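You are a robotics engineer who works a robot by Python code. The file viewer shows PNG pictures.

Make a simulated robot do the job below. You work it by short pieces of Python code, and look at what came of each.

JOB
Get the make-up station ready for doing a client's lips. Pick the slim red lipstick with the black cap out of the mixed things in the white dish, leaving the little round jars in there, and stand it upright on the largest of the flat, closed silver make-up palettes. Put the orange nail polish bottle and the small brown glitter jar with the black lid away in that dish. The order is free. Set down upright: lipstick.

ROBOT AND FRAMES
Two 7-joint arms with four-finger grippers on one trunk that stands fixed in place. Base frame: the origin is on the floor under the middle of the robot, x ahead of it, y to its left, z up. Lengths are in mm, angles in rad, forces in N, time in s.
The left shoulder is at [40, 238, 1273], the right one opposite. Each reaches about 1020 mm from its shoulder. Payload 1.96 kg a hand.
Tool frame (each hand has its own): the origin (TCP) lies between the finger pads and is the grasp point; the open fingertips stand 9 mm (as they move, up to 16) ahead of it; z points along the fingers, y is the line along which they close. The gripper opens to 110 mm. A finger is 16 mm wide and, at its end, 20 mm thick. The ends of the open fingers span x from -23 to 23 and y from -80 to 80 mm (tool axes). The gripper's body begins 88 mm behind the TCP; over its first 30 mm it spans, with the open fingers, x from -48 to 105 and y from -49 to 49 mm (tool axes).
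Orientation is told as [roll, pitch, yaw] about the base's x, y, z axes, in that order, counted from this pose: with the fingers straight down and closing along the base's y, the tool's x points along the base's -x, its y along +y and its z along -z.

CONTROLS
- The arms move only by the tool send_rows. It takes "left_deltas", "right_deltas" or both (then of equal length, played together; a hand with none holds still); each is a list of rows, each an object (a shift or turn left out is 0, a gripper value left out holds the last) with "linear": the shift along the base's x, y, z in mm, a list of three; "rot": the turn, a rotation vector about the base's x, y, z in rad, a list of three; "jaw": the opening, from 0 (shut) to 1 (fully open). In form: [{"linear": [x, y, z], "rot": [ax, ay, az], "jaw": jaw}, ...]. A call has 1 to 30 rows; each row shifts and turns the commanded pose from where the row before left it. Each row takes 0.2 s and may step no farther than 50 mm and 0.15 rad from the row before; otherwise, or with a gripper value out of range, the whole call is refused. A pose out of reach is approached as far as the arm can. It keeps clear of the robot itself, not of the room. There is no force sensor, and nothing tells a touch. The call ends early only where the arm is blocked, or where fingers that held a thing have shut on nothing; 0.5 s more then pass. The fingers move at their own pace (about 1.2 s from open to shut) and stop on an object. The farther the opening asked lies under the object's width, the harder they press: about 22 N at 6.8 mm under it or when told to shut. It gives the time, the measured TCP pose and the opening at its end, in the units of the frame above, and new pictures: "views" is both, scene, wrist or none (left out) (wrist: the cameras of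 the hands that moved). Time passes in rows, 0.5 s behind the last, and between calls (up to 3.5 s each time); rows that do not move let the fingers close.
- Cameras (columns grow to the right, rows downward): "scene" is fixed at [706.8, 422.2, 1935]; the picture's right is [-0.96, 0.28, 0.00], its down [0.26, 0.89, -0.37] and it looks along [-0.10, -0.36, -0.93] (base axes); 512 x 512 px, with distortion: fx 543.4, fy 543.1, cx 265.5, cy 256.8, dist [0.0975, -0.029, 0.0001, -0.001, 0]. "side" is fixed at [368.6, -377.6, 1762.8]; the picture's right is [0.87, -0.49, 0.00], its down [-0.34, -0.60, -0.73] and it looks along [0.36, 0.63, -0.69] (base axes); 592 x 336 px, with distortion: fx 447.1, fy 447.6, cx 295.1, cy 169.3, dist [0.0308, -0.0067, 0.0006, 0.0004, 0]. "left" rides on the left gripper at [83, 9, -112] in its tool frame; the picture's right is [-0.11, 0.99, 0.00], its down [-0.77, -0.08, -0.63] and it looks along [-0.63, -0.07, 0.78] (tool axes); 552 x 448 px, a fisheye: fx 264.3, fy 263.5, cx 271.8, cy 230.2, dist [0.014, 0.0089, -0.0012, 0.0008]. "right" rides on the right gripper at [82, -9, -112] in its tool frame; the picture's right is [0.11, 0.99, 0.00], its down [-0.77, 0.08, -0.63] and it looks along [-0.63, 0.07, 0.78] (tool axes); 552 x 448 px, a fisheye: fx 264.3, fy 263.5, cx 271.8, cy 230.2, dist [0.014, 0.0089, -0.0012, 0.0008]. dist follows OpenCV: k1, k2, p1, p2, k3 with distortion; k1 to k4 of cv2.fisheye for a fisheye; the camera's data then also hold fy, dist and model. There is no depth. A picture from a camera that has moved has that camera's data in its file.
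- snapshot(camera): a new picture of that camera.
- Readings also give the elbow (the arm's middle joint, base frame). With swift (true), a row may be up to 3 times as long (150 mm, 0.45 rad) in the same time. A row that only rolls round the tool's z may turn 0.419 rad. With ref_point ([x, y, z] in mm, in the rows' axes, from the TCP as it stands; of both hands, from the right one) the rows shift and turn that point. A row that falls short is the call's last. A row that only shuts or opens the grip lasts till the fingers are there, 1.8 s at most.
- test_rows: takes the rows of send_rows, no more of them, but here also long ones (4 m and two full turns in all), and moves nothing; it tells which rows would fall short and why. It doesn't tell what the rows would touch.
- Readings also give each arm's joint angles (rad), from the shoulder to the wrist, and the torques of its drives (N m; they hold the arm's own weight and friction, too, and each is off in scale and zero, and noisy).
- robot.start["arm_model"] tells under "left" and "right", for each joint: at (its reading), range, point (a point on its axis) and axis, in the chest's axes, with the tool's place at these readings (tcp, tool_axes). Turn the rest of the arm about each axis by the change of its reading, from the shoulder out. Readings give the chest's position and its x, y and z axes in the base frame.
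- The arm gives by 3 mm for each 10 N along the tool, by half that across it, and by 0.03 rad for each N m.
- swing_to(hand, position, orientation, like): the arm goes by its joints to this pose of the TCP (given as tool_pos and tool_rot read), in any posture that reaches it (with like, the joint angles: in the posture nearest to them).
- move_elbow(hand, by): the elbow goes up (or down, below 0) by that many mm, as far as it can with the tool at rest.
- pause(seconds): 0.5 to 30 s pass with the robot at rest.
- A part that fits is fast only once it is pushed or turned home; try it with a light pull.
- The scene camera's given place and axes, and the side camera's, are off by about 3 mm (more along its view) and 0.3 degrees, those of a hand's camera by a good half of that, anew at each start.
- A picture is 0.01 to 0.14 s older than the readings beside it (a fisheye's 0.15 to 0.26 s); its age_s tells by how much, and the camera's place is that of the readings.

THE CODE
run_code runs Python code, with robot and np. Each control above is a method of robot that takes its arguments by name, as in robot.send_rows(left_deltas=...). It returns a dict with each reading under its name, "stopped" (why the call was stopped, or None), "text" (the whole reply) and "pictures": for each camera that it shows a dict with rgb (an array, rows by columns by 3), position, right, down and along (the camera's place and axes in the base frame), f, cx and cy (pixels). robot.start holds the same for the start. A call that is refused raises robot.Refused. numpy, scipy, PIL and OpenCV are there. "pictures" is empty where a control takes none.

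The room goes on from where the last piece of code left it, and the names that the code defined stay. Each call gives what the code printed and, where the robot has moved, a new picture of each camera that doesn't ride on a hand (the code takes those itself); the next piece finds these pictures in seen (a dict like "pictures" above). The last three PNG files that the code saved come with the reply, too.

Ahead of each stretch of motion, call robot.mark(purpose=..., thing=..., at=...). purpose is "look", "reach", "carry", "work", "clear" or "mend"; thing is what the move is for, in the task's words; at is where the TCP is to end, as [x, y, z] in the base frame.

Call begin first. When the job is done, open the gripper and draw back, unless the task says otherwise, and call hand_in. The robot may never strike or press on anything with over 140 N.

Request:
begin()

```text
The code runs in /workdir/runs/start0.
clock: 0.0
left_tool_pos: [371.2, 247.6, 1247.2]
left_tool_rot: [-0.003, 0.001, 0.187]
left_grip_width: 110.2
left_joint angles: [1.81, 0.904, -1.178, 2.307, -1.96, 2.4, -2.349]
left_joint torques: [19.97, -4.58, 9.75, -4.92, 0.01, 0.12, -0.19]
left_elbow: [325.2, 565.8, 1354.7]
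right_tool_pos: [351.0, -101.3, 1262.0]
right_tool_rot: [0.002, 0.001, 0.183]
right_grip_width: 109.9
right_joint angles: [1.873, 0.513, -1.203, 2.267, -1.813, 2.215, -2.25]
right_joint torques: [33.08, -0.09, 9.98, -3.62, 0.05, -0.09, -0.06]
right_elbow: [419.6, -428.8, 1403.2]
chest position: [-0.2, 1.1, 1273.3]
chest axes: [[1.0, 0.0, 0.0], [0.0, 1.0, 0.0], [0.0, 0.0, 1.0]]
at 0 s; pictures: scene, side
```

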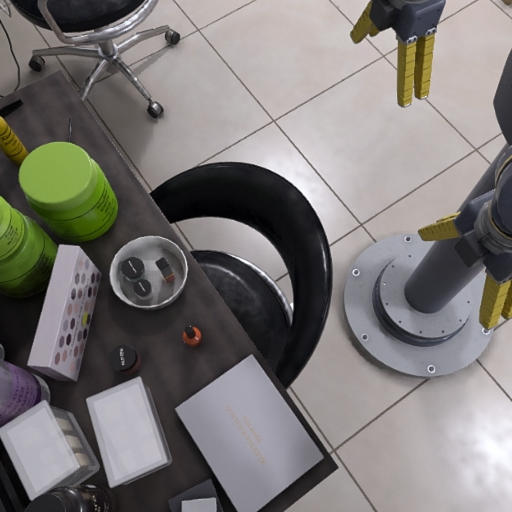

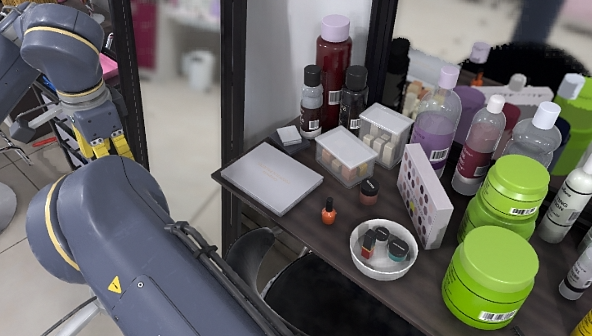

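```python
import cv2, numpy as np
from PIL import Image
print(robot.start.keys())
P=robot.start['pictures']
for k,v in P.items():
    print(k,{a:b for a,b in v.items() if a!='rgb'})
print(robot.start['arm_model'])
def crop(p,box,s,name):
    im=Image.fromarray(np.array(p['rgb']).astype(np.uint8)).crop(box)
    im=im.resize((im.width*s,im.height*s),Image.BICUBIC); im.save(name)
crop(P['scene'],(90,220,230,390),6,'a.png')
crop(P['side'],(300,160,440,300),7,'b.png')
crop(P['side'],(190,100,400,240),5,'c.png')
```

```text
dict_keys(['stopped', 'text', 'clock', 'left_tool_pos', 'left_tool_rot', 'left_grip_width', 'left_joint angles', 'left_joint torques', 'left_elbow', 'right_tool_pos', 'right_tool_rot', 'right_grip_width', 'right_joint angles', 'right_joint torques', 'right_elbow', 'chest position', 'chest axes', 'pictures', 'arm_model'])
scene {'position': array([ 706.8,  422.2, 1935. ]), 'right': array([-0.9601,  0.2797,  0.    ]), 'down': array([ 0.2593,  0.8902, -0.3746]), 'along': array([-0.1048, -0.3596, -0.9272]), 'f': 543.4, 'cx': 265.5, 'cy': 256.8, 'fy': 543.1, 'dist': array([ 0.0975, -0.029 ,  0.0001, -0.001 ,  0.    ]), 'model': 'radial', 'age_s': 0.097}
right {'position': array([ 272.9, -124. , 1373.8]), 'right': array([-2.863e-01,  9.581e-01,  2.000e-04]), 'down': array([0.7436, 0.2221, 0.6306]), 'along': array([ 0.6042,  0.1806, -0.7761]), 'f': 264.3, 'cx': 271.8, 'cy': 230.2, 'fy': 263.5, 'dist': array([ 0.014 ,  0.0089, -0.0012,  0.0008]), 'model': 'fisheye', 'age_s': 0.172}
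left {'position': array([ 288.2,  239.7, 1360.9]), 'right': array([-0.0802,  0.9967, -0.0036]), 'down': array([0.7755, 0.0647, 0.6281]), 'along': array([ 0.6262,  0.0476, -0.7782]), 'f': 264.3, 'cx': 271.8, 'cy': 230.2, 'fy': 263.5, 'dist': array([ 0.014 ,  0.0089, -0.0012,  0.0008]), 'model': 'fisheye', 'age_s': 0.183}
side {'position': array([ 368.6, -377.6, 1762.8]), 'right': array([ 0.8705, -0.4922,  0.    ]), 'down': array([-0.3382, -0.5981, -0.7266]), 'along': array([ 0.3576,  0.6325, -0.6871]), 'f': 447.1, 'cx': 295.1, 'cy': 169.3, 'fy': 447.6, 'dist': array([ 0.0308, -0.0067,  0.0006,  0.0004,  0.    ]), 'model': 'radial', 'age_s': 0.085}
{'left': {'at': [1.81008, 0.90391, -1.1781, 2.3075, -1.95931, 2.40018, -2.34974], 'range': [[-1.15192, 2.96706], [-0.40143, 2.56563], [-2.56563, 2.56563], [0.03491, 2.51327], [-2.86234, 2.86234], [-2.86234, 2.86234], [-3.00197, 3.00197]], 'point': [[40.0, 161.1, 0.0], [40.0, 238.3, 0.0], [119.8, 342.6, 19.5], [326.3, 567.1, 82.8], [360.3, 469.1, 132.0], [372.4, 247.0, 203.0], [372.3, 246.9, 148.0]], 'axis': [[0.0, -1.0, 0.0], [-0.2369, 0.0, 0.9715], [-0.6009, -0.7858, -0.1465], [0.511, -0.2367, -0.8264], [-0.0516, 0.9512, -0.3043], [0.4942, 0.7122, 0.4986], [0.0009, 0.0016, 1.0]], 'slides': [False, False, False, False, False, False, False], 'tcp': [372.2, 246.6, -24.8], 'tool_axes': [[-0.9829, -0.184, 0.0011], [-0.184, 0.9829, -0.0014], [-0.0009, -0.0016, -1.0]]}, 'right': {'at': [1.87344, 0.51243, -1.20323, 2.26666, -1.81305, 2.21535, -2.25008], 'range': [[-1.15192, 2.96706], [-0.40143, 2.56563], [-2.56563, 2.56563], [0.03491, 2.51327], [-2.86234, 2.86234], [-2.86234, 2.86234], [-3.00197, 3.00197]], 'point': [[40.0, -161.1, 0.0], [40.0, -238.3, 0.0], [150.5, -303.4, 34.5], [419.1, -428.4, 130.8], [416.4, -320.4, 169.7], [350.9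, -101.2, 216.7], [350.8, -101.1, 161.7]], 'axis': [[0.0, -1.0, 0.0], [0.298, 0.0, -0.9546], [0.8319, -0.4903, 0.2598], [-0.4463, -0.3131, 0.8383], [-0.2804, 0.9385, 0.2013], [-0.7619, 0.4124, -0.4994], [-0.0005, 0.0008, -1.0]], 'slides': [False, False, False, False, False, False, False], 'tcp': [350.7, -101.0, -11.1], 'tool_axes': [[-0.9832, -0.1824, 0.0004], [-0.1824, 0.9832, 0.0009], [-0.0005, 0.0008, -1.0]]}}
at 0 s; pictures: a.png, b.png, c.png
```

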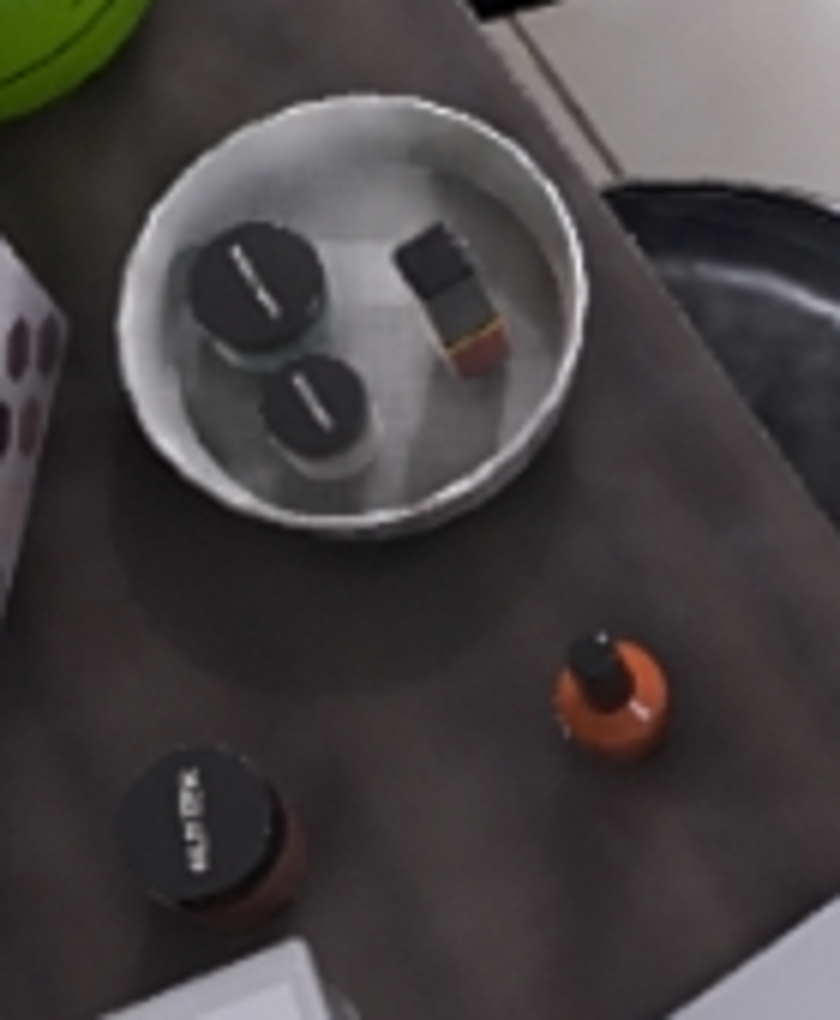

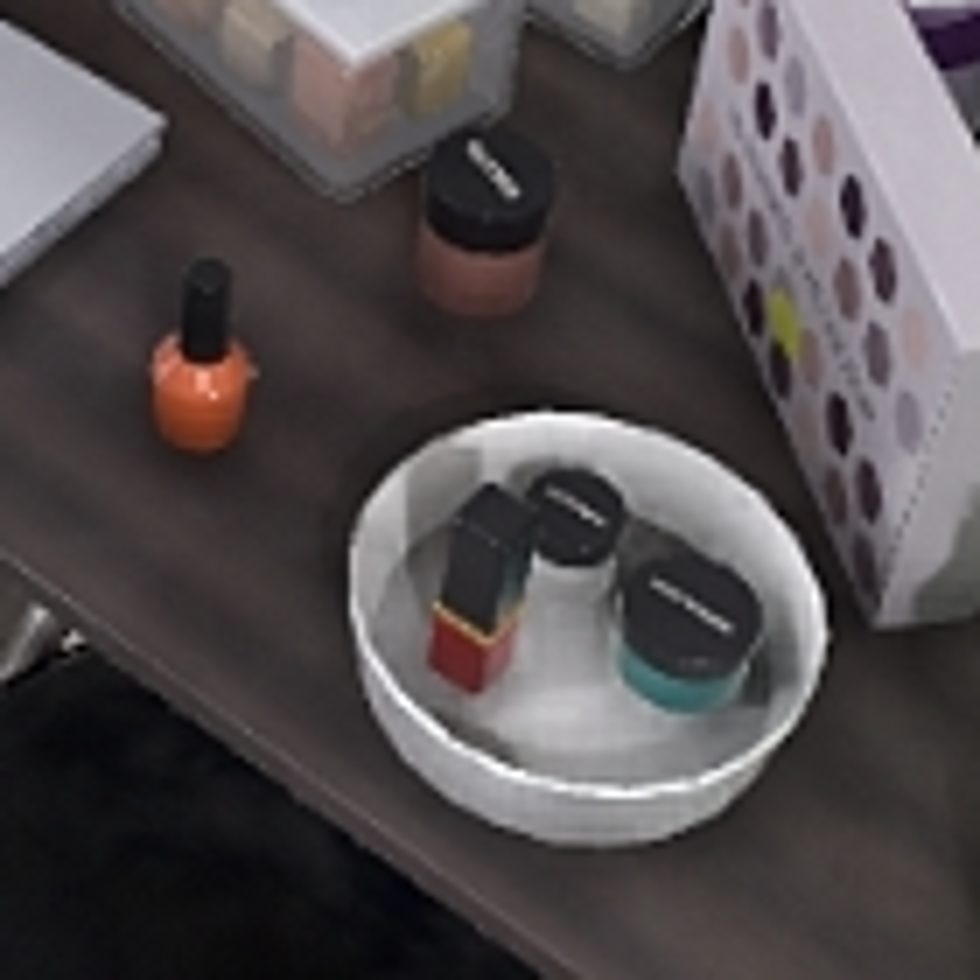

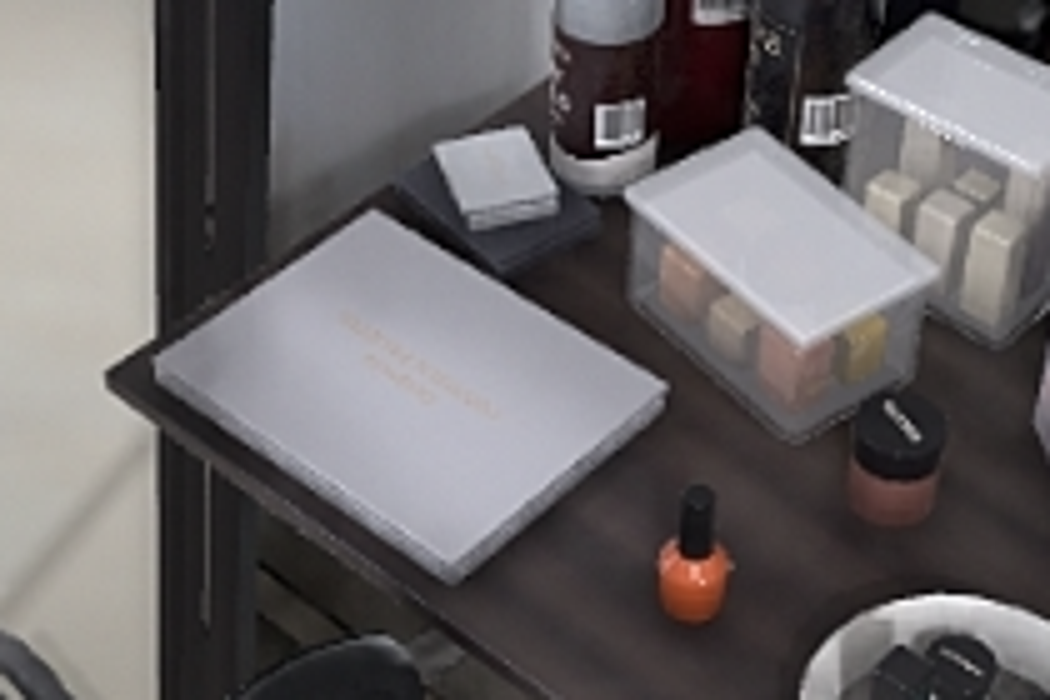

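```python
def K(p): return np.array([[p['f'],0,p['cx']],[0,p.get('fy',p['f']),p['cy']],[0,0,1.]])
def ray(p,uv):
    pts=np.array(uv,float).reshape(-1,1,2)
    if p['model']=='fisheye': n=cv2.fisheye.undistortPoints(pts,K(p),np.array(p['dist']))
    else: n=cv2.undistortPoints(pts,K(p),np.array(p['dist']))
    n=n.reshape(2)
    d=n[0]*np.array(p['right'])+n[1]*np.array(p['down'])+np.array(p['along'])
    return np.array(p['position']),d/np.linalg.norm(d)
def proj(p,X):
    X=np.array(X,float).reshape(-1,3)-np.array(p['position'])
    C=np.stack([X@np.array(p[k]) for k in('right','down','along')],1)
    if p['model']=='fisheye': u,_=cv2.fisheye.projectPoints(C.reshape(-1,1,3),np.zeros(3),np.zeros(3),K(p),np.array(p['dist']))
    else: u,_=cv2.projectPoints(C,np.zeros(3),np.zeros(3),K(p),np.array(p['dist']))
    return u.reshape(-1,2)
def tri(*obs):
    A=np.zeros((3,3));b=np.zeros(3);rs=[]
    for p,uv in obs:
        o,d=ray(p,uv);M=np.eye(3)-np.outer(d,d);A+=M;b+=M@o;rs.append((o,M))
    X=np.linalg.solve(A,b)
    return X.round(1),[round(float(np.linalg.norm(M@(X-o))),1) for o,M in rs]
def onz(p,uv,z):
    o,d=ray(p,uv);return (o+d*(z-o[2])/d[2]).round(1)
def unc(box,s,uv): return (box[0]+(uv[0]+.5)/s-.5, box[1]+(uv[1]+.5)/s-.5)
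S,D=P['scene'],P['side']
a=lambda u,v:(S,unc((90,220),6,(u,v)))
b=lambda u,v:(D,unc((300,160),7,(u,v)))
c=lambda u,v:(D,unc((190,100),5,(u,v)))
print('lip top',tri(a(434,260),b(495,515)))
print('teal top',tri(a(257,283),b(692,608)))
print('small top',tri(a(315,403),b(575,508)))
print('glitter top',tri(a(197,823),b(492,172)))
print('polish top',tri(a(592,652),b(208,273)))
print('pal', tri((S,(175.5,409)),c(668,385)), tri((S,(251.5,355)),c(452,566)), tri((S,(325,457)),c(155,358)))
print('table corner',tri((S,(338,466)),c(106,376)))
crop(P['scene'],(150,330,360,512),5,'a.png')
crop(P['left'],(0,0,552,448),2,'b.png')
crop(P['right'],(0,0,552,448),2,'c.png')
```

```text
lip top (array([ 781.3,   40.7, 1050.3]), [2.1, 2.1])
teal top (array([ 838.8,   12.1, 1002.1]), [1.6, 1.6])
small top (array([ 829. ,   56.8, 1006.6]), [1.6, 1.6])
glitter top (array([ 882.3,  174.9, 1021.8]), [1.3, 1.3])
polish top (array([ 764.1,  165.5, 1044.2]), [2.3, 2.3])
pal (array([820. , 277.3, 989. ]), [1.1, 1.1]) (array([672.9, 226.5, 987.4]), [2.2, 2.2]) (array([605. , 417.5, 991.8]), [0.5, 0.5])
table corner (array([585.5, 436.5, 972.6]), [2.0, 2.0])
at 0 s; pictures: a.png, b.png, c.png
```

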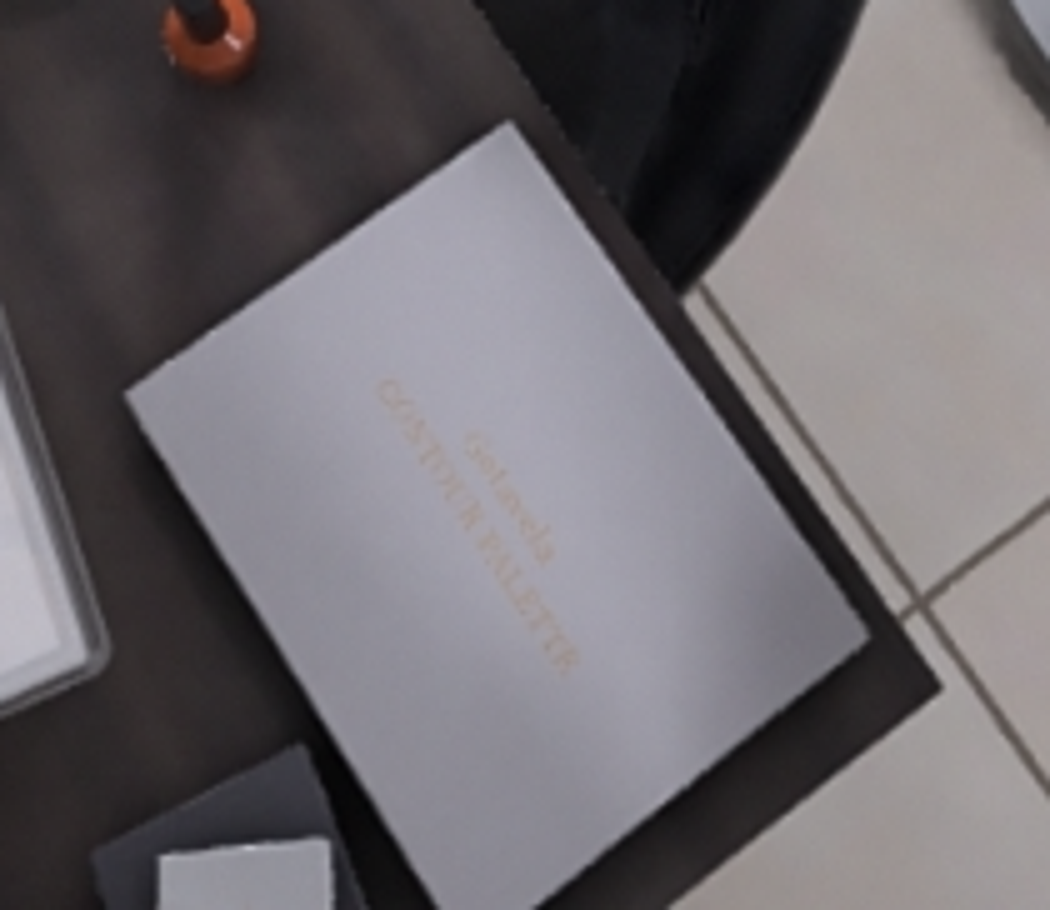

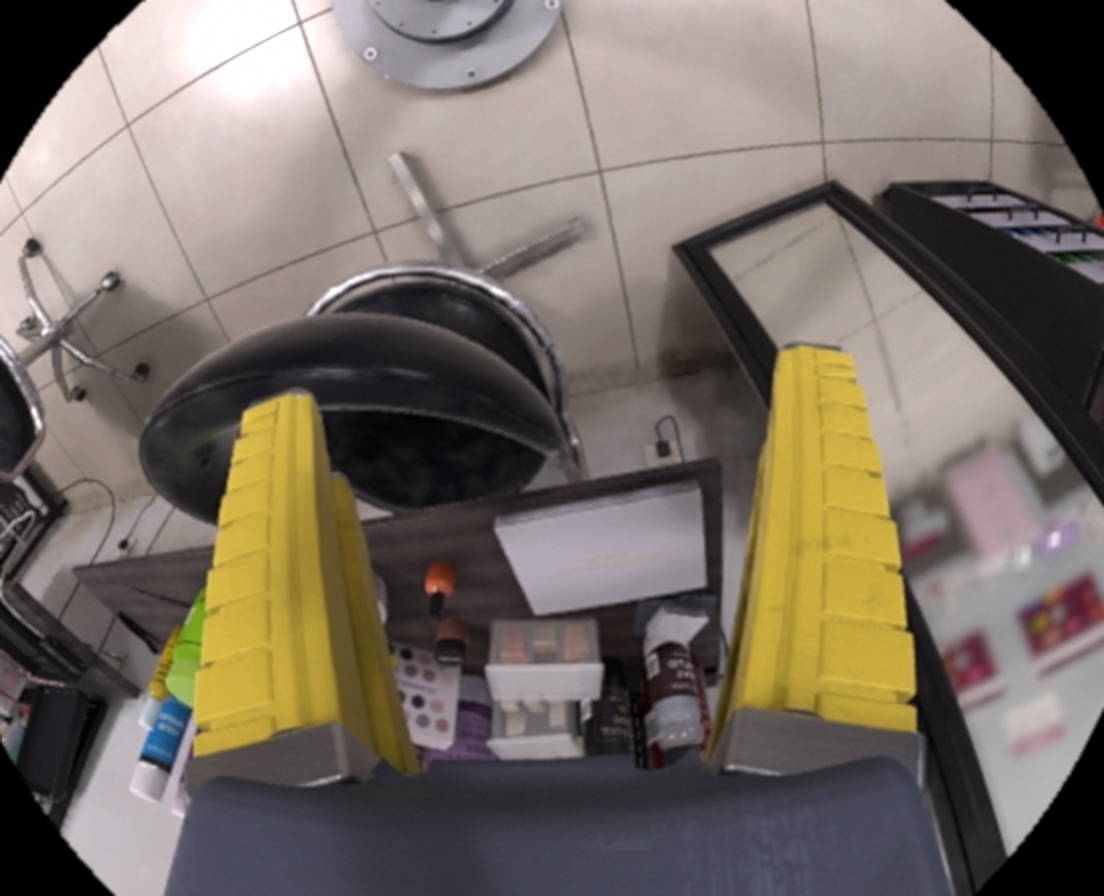

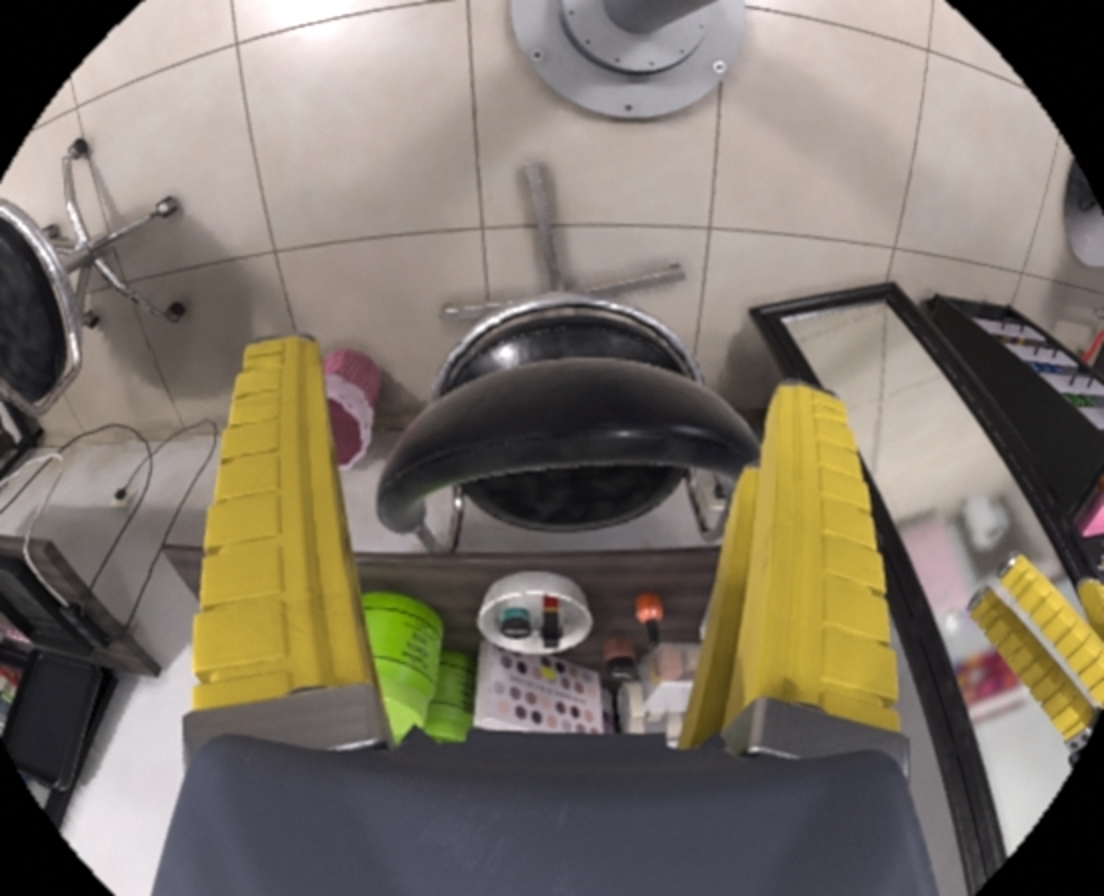

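```python
crop(S,(340,0,460,120),8,'a.png')
crop(S,(0,130,200,512),3,'b.png')
crop(D,(340,50,592,336),4,'c.png')
```

```text
at 0 s; pictures: a.png, b.png, c.png
```

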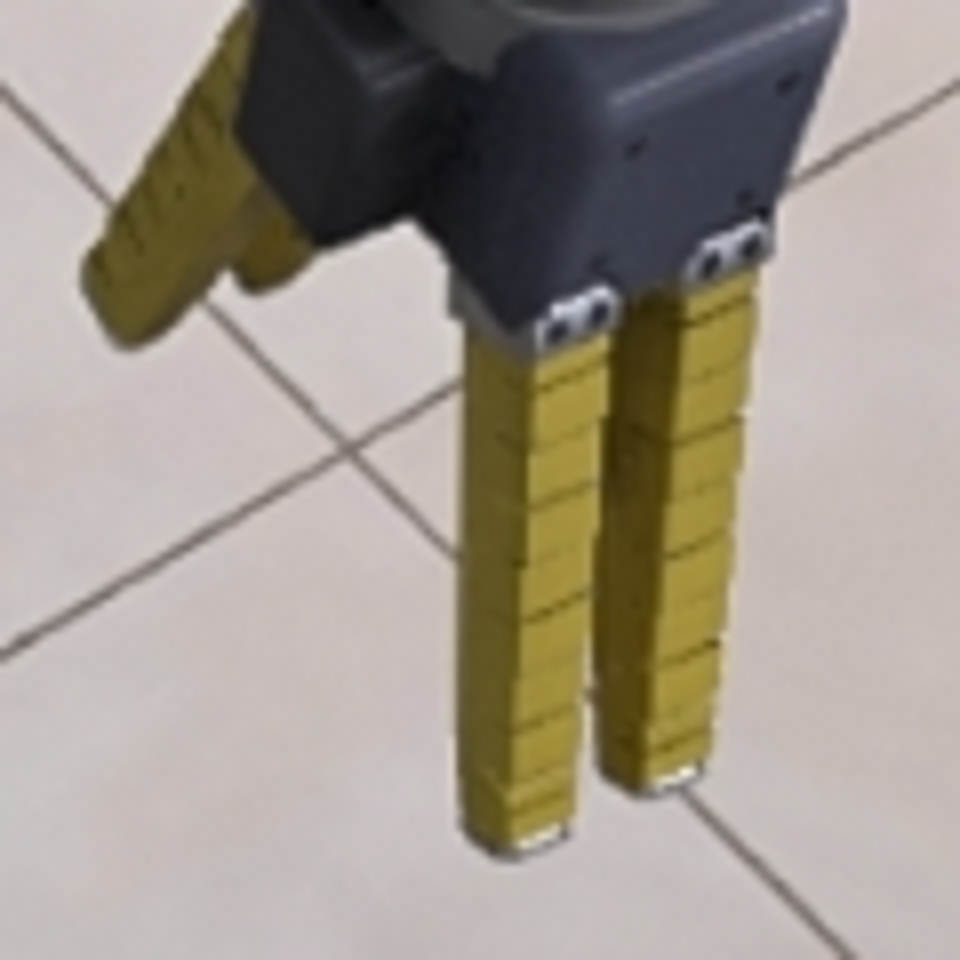

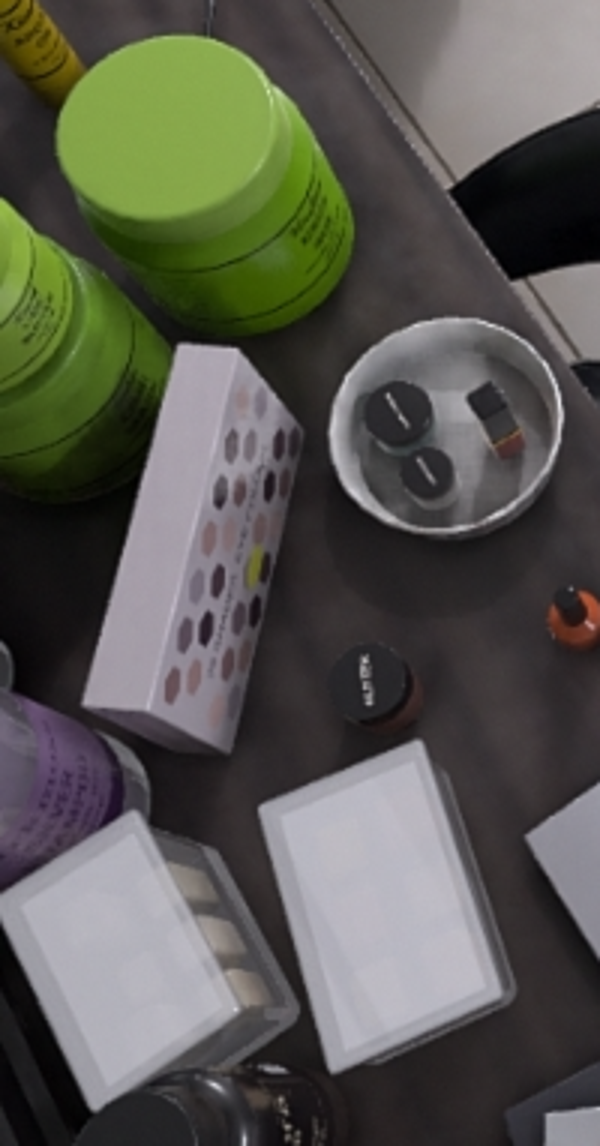

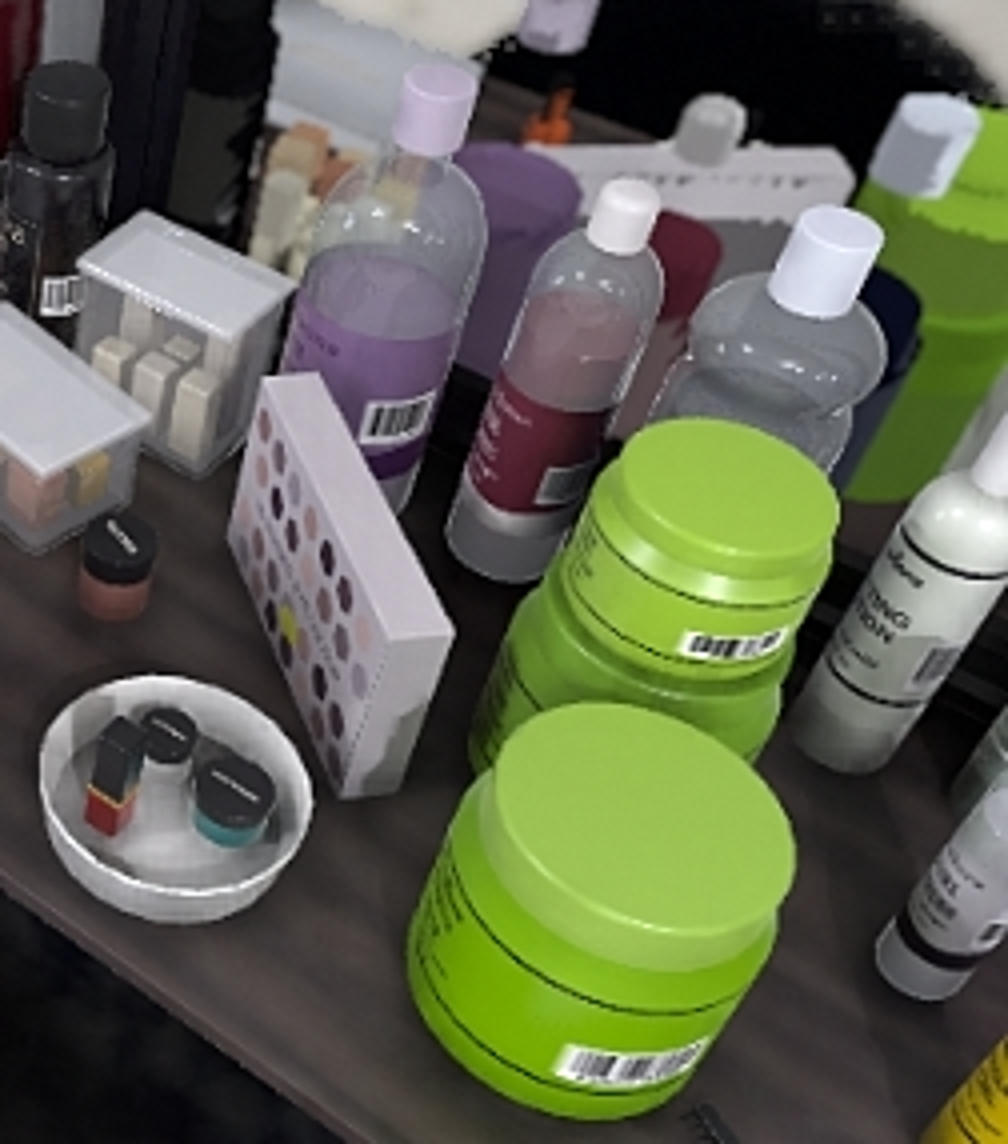

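```python
e=lambda u,v:(S,unc((0,130),3,(u,v)))
f=lambda u,v:(D,unc((340,50),4,(u,v)))
print('standing palette top',tri(e(238,348),f(388,638)),tri(e(177,344),f(455,634)),tri(e(148,712),f(263,378)),tri(e(83,706),f(320,372)))
print('standing palette bottom',tri(e(304,430),f(340,798)),tri(e(230,753),f(228,538)))
print('box1 top',tri(e(421,741),c(803,345)),tri(e(259,808),c(940,270)),tri(e(333,1072),c(755,126)),tri(e(508,995),c(625,192)))
print('green lid',tri(e(166,128),f(645,817)))
print('lip corners',[tri(a(*p),b(*q)) for p,q in [((393,255),(537,512)),((441,222),(497,547)),((473,268),(455,518)),((425,300),(492,483))]])
# rim
from scipy.optimize import least_squares
rimS=[(370,97),(480,122),(560,205),(584,290),(560,395),(480,485),(350,525),(230,495),(150,415),(121,325),(150,215),(250,125)]
rimD=[(550,412),(680,440),(780,520),(828,630),(780,725),(700,780),(600,795),(480,760),(385,670),(352,570),(390,475),(460,428)]
def circ(obs,x0):
    def r(x): return [np.linalg.norm(onz_(p,uv,x[2])[:2]-x[:2])-x[3] for p,uv in obs]
    s=least_squares(r,x0);return s.x.round(1),np.abs(s.fun).max().round(1)
def onz_(p,uv,z):
    o,d=ray(p,uv);return (o+d*(z-o[2])/d[2])
print('rim',circ([a(*p) for p in rimS]+[b(*p) for p in rimD],[810,30,1020,65]))
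print('lip bottom near corner side', [onz(*b(476,693),z) for z in (972,976,980)])
for z in (1050,):
    print([onz(*a(*p),z) for p in [(393,255),(441,222),(473,268),(425,300)]])
    print([onz(*b(*p),z) for p in [(537,512),(497,547),(455,518),(492,483)]])
print('glit', np.linalg.norm(onz(*a(120,825),1022)-onz(*a(275,820),1022)), np.linalg.norm(onz(*b(428,170),1022)-onz(*b(556,178),1022)))
print('teal', np.linalg.norm(onz(*a(190,285),1002)-onz(*a(325,280),1002)),'small',np.linalg.norm(onz(*a(262,403),1006)-onz(*a(370,403),1006)))
print('polish body',np.linalg.norm(onz(*b(152,385),1000)-onz(*b(250,392),1000)),'cap',np.linalg.norm(onz(*b(183,320),1030)-onz(*b(231,322),1030)))
g=lambda u,v:(S,unc((340,0),8,(u,v)))
print([onz(*g(*p),1258) for p in [(508,850),(572,832),(640,790),(706,768)]])
```

```text
standing palette top (array([ 900.4,   -4.7, 1101.8]), [1.9, 1.9]) (array([ 932.3,  -17.5, 1099.6]), [1.6, 1.6]) (array([ 974.2,  180. , 1101.4]), [0.8, 0.8]) (array([1004.4,  167.6, 1102.2]), [0.2, 0.2])
standing palette bottom (array([901.6,  -5.4, 971.8]), [1.1, 1.1]) (array([974.3, 179.4, 972.2]), [1.1, 1.1])
box1 top (array([ 856.5,  221. , 1045.6]), [1.4, 1.4]) (array([ 943.1,  231. , 1047.1]), [1.2, 1.2]) (array([ 926.3,  366.6, 1049.7]), [1.2, 1.2]) (array([ 839.6,  356.7, 1047.3]), [0.4, 0.4])
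green lid (array([ 914.5, -145.1, 1114.6]), [1.1, 1.1])
lip corners [(array([ 792.4,   35.8, 1050.2]), [1.9, 1.9]), (array([ 775.8,   30.5, 1050.8]), [3.2, 3.2]), (array([ 771.1,   46. , 1049.4]), [2.1, 2.1]), (array([ 787.2,   51.4, 1049.4]), [1.2, 1.2])]
rim (array([ 811.3,   29.3, 1007.5,   69.3]), np.float64(2.6))
lip bottom near corner side [array([778.5,  35. , 972. ]), array([776.4,  32.9, 976. ]), array([774.3,  30.8, 980. ])]
[array([ 794.2,   34.7, 1050. ]), array([ 778.7,   28.4, 1050. ]), array([ 772.9,   45.1, 1050. ]), array([ 788.3,   51. , 1050. ])]
[array([ 790.5,   36.4, 1050. ]), array([ 773. ,   31.9, 1050. ]), array([ 768.7,   46.2, 1050. ]), array([ 785.6,   51.4, 1050. ])]
glit 42.52081843050522 42.21670285562343
teal 40.50345664261268 small 31.896081264004852
polish body 31.319323108905095 cap 14.978985279383945
[array([ 365. ,  -16.4, 1258. ]), array([ 352.2,  -16.7, 1258. ]), array([ 336.7,  -21.9, 1258. ]), array([ 323.2,  -22.9, 1258. ])]
at 0 s; pictures: none, as the robot has not moved
```

```python
from scipy.spatial.transform import Rotation as Ro, Slerp
from scipy.interpolate import PchipInterpolator
R0=np.diag([-1.,1,-1])
def Rt(rpy): return Ro.from_euler('xyz',rpy).as_matrix()@R0
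cur={'p':np.array(robot.start['left_tool_pos'],float),'r':np.array(robot.start['left_tool_rot'],float),'j':1.0}
def bez(Pts,n=400):
    Pts=[np.array(p,float) for p in Pts];t=np.linspace(0,1,n)[:,None]
    Q=[np.repeat(p[None],n,0) for p in Pts]
    while len(Q)>1: Q=[(1-t)*Q[i]+t*Q[i+1] for i in range(len(Q)-1)]
    return Q[0]
def rounded(W,rad=30):
    W=[np.array(w,float) for w in W];out=[W[0][None]]
    for i in range(1,len(W)-1):
        u=W[i-1]-W[i];v=W[i+1]-W[i];lu,lv=np.linalg.norm(u),np.linalg.norm(v)
        out.append(bez([W[i]+u/lu*min(rad,lu*.49),W[i],W[i]+v/lv*min(rad,lv*.49)],40))
    out.append(W[-1][None]);return np.vstack(out)
def mkrows(way,rpy=None,jaw=None,n=10,rad=30,start=None):
    st=start or cur
    C=rounded([st['p']]+list(way),rad);L=np.r_[0,np.cumsum(np.linalg.norm(np.diff(C,axis=0),axis=1))]
    t=np.linspace(0,1,n+1);s=(1-np.cos(np.pi*t))/2
    X=np.stack([np.interp(s*L[-1],L,C[:,k]) for k in range(3)],1)
    rpy=st['r'] if rpy is None else rpy
    rv=(Ro.from_euler('xyz',rpy)*Ro.from_euler('xyz',st['r']).inv()).as_rotvec()
    rows=[]
    for i in range(n):
        r={'linear':(X[i+1]-X[i]).tolist(),'rot':(rv*(s[i+1]-s[i])).tolist()}
        if jaw is not None: r['jaw']=float(jaw)
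        rows.append(r)
    return rows,{'p':X[-1],'r':np.array(rpy,float),'j':st['j'] if jaw is None else jaw}
def show(r):
    print({k:r[k] for k in('stopped','clock','left_tool_pos','left_tool_rot','left_grip_width','left_elbow','left_joint angles','left_joint torques')})
def go(way,rpy=None,jaw=None,n=10,rad=30):
    global cur,last
    rows,new=mkrows(way,rpy,jaw,n,rad)
    last=robot.send_rows(left_deltas=rows);cur=new;show(last);return last
def snap(cam):
    r=robot.snapshot(camera=cam);return r['pictures'][cam]
st=cur;rows=[]
for p,r in [([745,30,1110],[0,-.52,.31]),([790,43,1033],[0,-.52,.31]),([780,43,1110],[0,-.52,.31]),([720,340,1045],[0,-.52,.31]),([690,330,1130],[0,-.52,.31]),([860,172,1100],[0,-.38,.115]),([882,175,1015],[0,-.38,.115]),([782,40,1020],[0,-.38,.115]),([775,165,1035],[0,-.45,.115]),([808,-5,1040],[0,-.45,.115])]:
    rr,st=mkrows([p],r,None,1,start=st);rows+=rr
print(robot.test_rows(left_deltas=rows)['text'])
print('chair back',[onz(S,(300,215),z) for z in (900,1000)], [onz(P['right'],(285,215),z) for z in (900,1000)])
```

```text
every row is in reach
chair back [array([492.9, -50.5, 900. ]), array([ 513.6,   -4.8, 1000. ])] [array([591.8,   1.8, 900. ]), array([ 524.5,  -24.8, 1000. ])]
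at 0 s; pictures: scene, side
```

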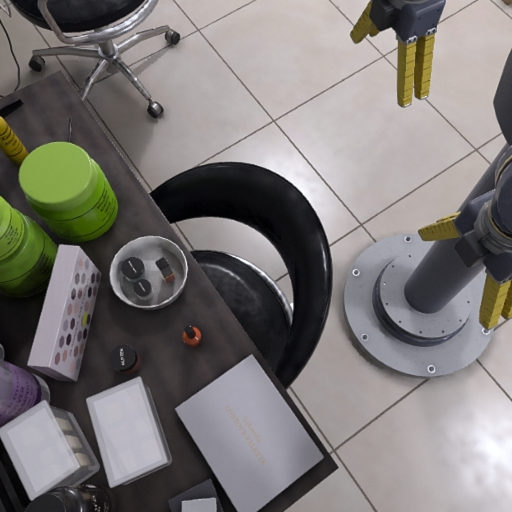

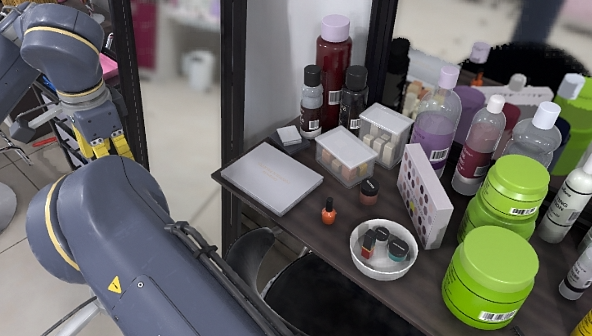

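```python
robot.mark(purpose='reach',thing='red lipstick with the black cap',at=[789,43,1036])
r=go([[640,70,1190],[758,34,1092]],[0,-.52,.31],jaw=0.42,n=16,rad=90)
W1=snap('left');crop(W1,(0,0,552,448),2,'a.png')
print(proj(W1,[[781.3,40.7,1050],[781.3,40.7,976],[838.8,12.1,1002],[829,56.8,1006.6],r['left_tool_pos']])*2)
```

```text
{'stopped': None, 'clock': 3.7, 'left_tool_pos': [758.0, 32.4, 1093.1], 'left_tool_rot': [0.0, -0.522, 0.308], 'left_grip_width': 48.0, 'left_elbow': [477.2, 296.2, 1315.1], 'left_joint angles': [1.67, 0.206, -1.688, 1.36, -2.512, 1.74, -2.173], 'left_joint torques': [34.2, 0.77, 13.15, -0.32, -0.51, -0.23, -0.19]}
[[546.49433762 348.47979942]
 [536.67993853 205.08748239]
 [454.67401867 326.86891085]
 [552.5588112  329.53372944]
 [544.22968492 434.20687773]]
at 4 s; pictures: scene, side, a.png
```

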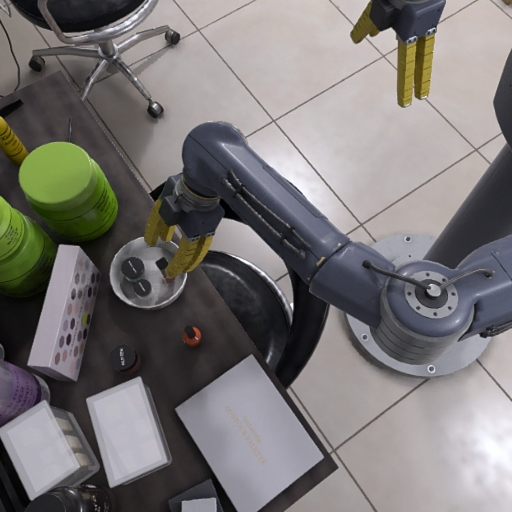

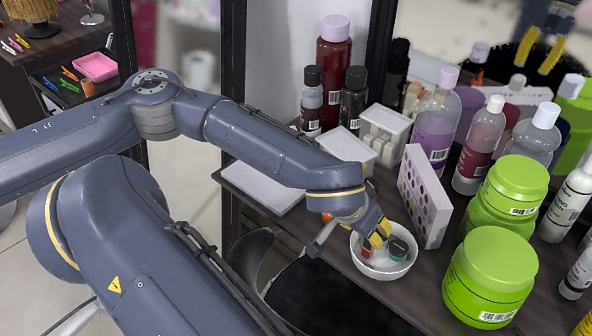

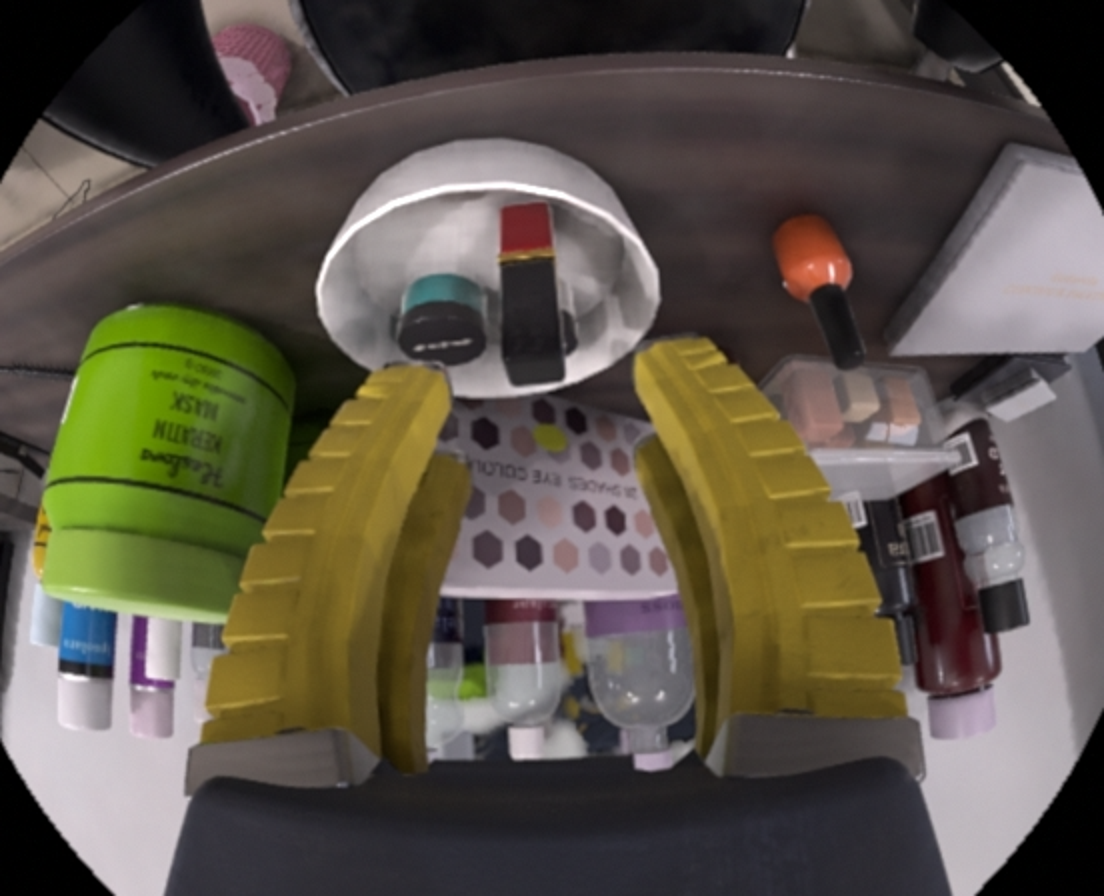

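```python
S1,D1=seen['scene'],seen['side'];T1=dict(r)
crop(W1,(150,60,370,250),5,'a.png')
crop(W1,(362,60,552,260),5,'b.png')
crop(S1,(110,190,230,320),8,'c.png')
```

```text
at 4 s; pictures: a.png, b.png, c.png
```

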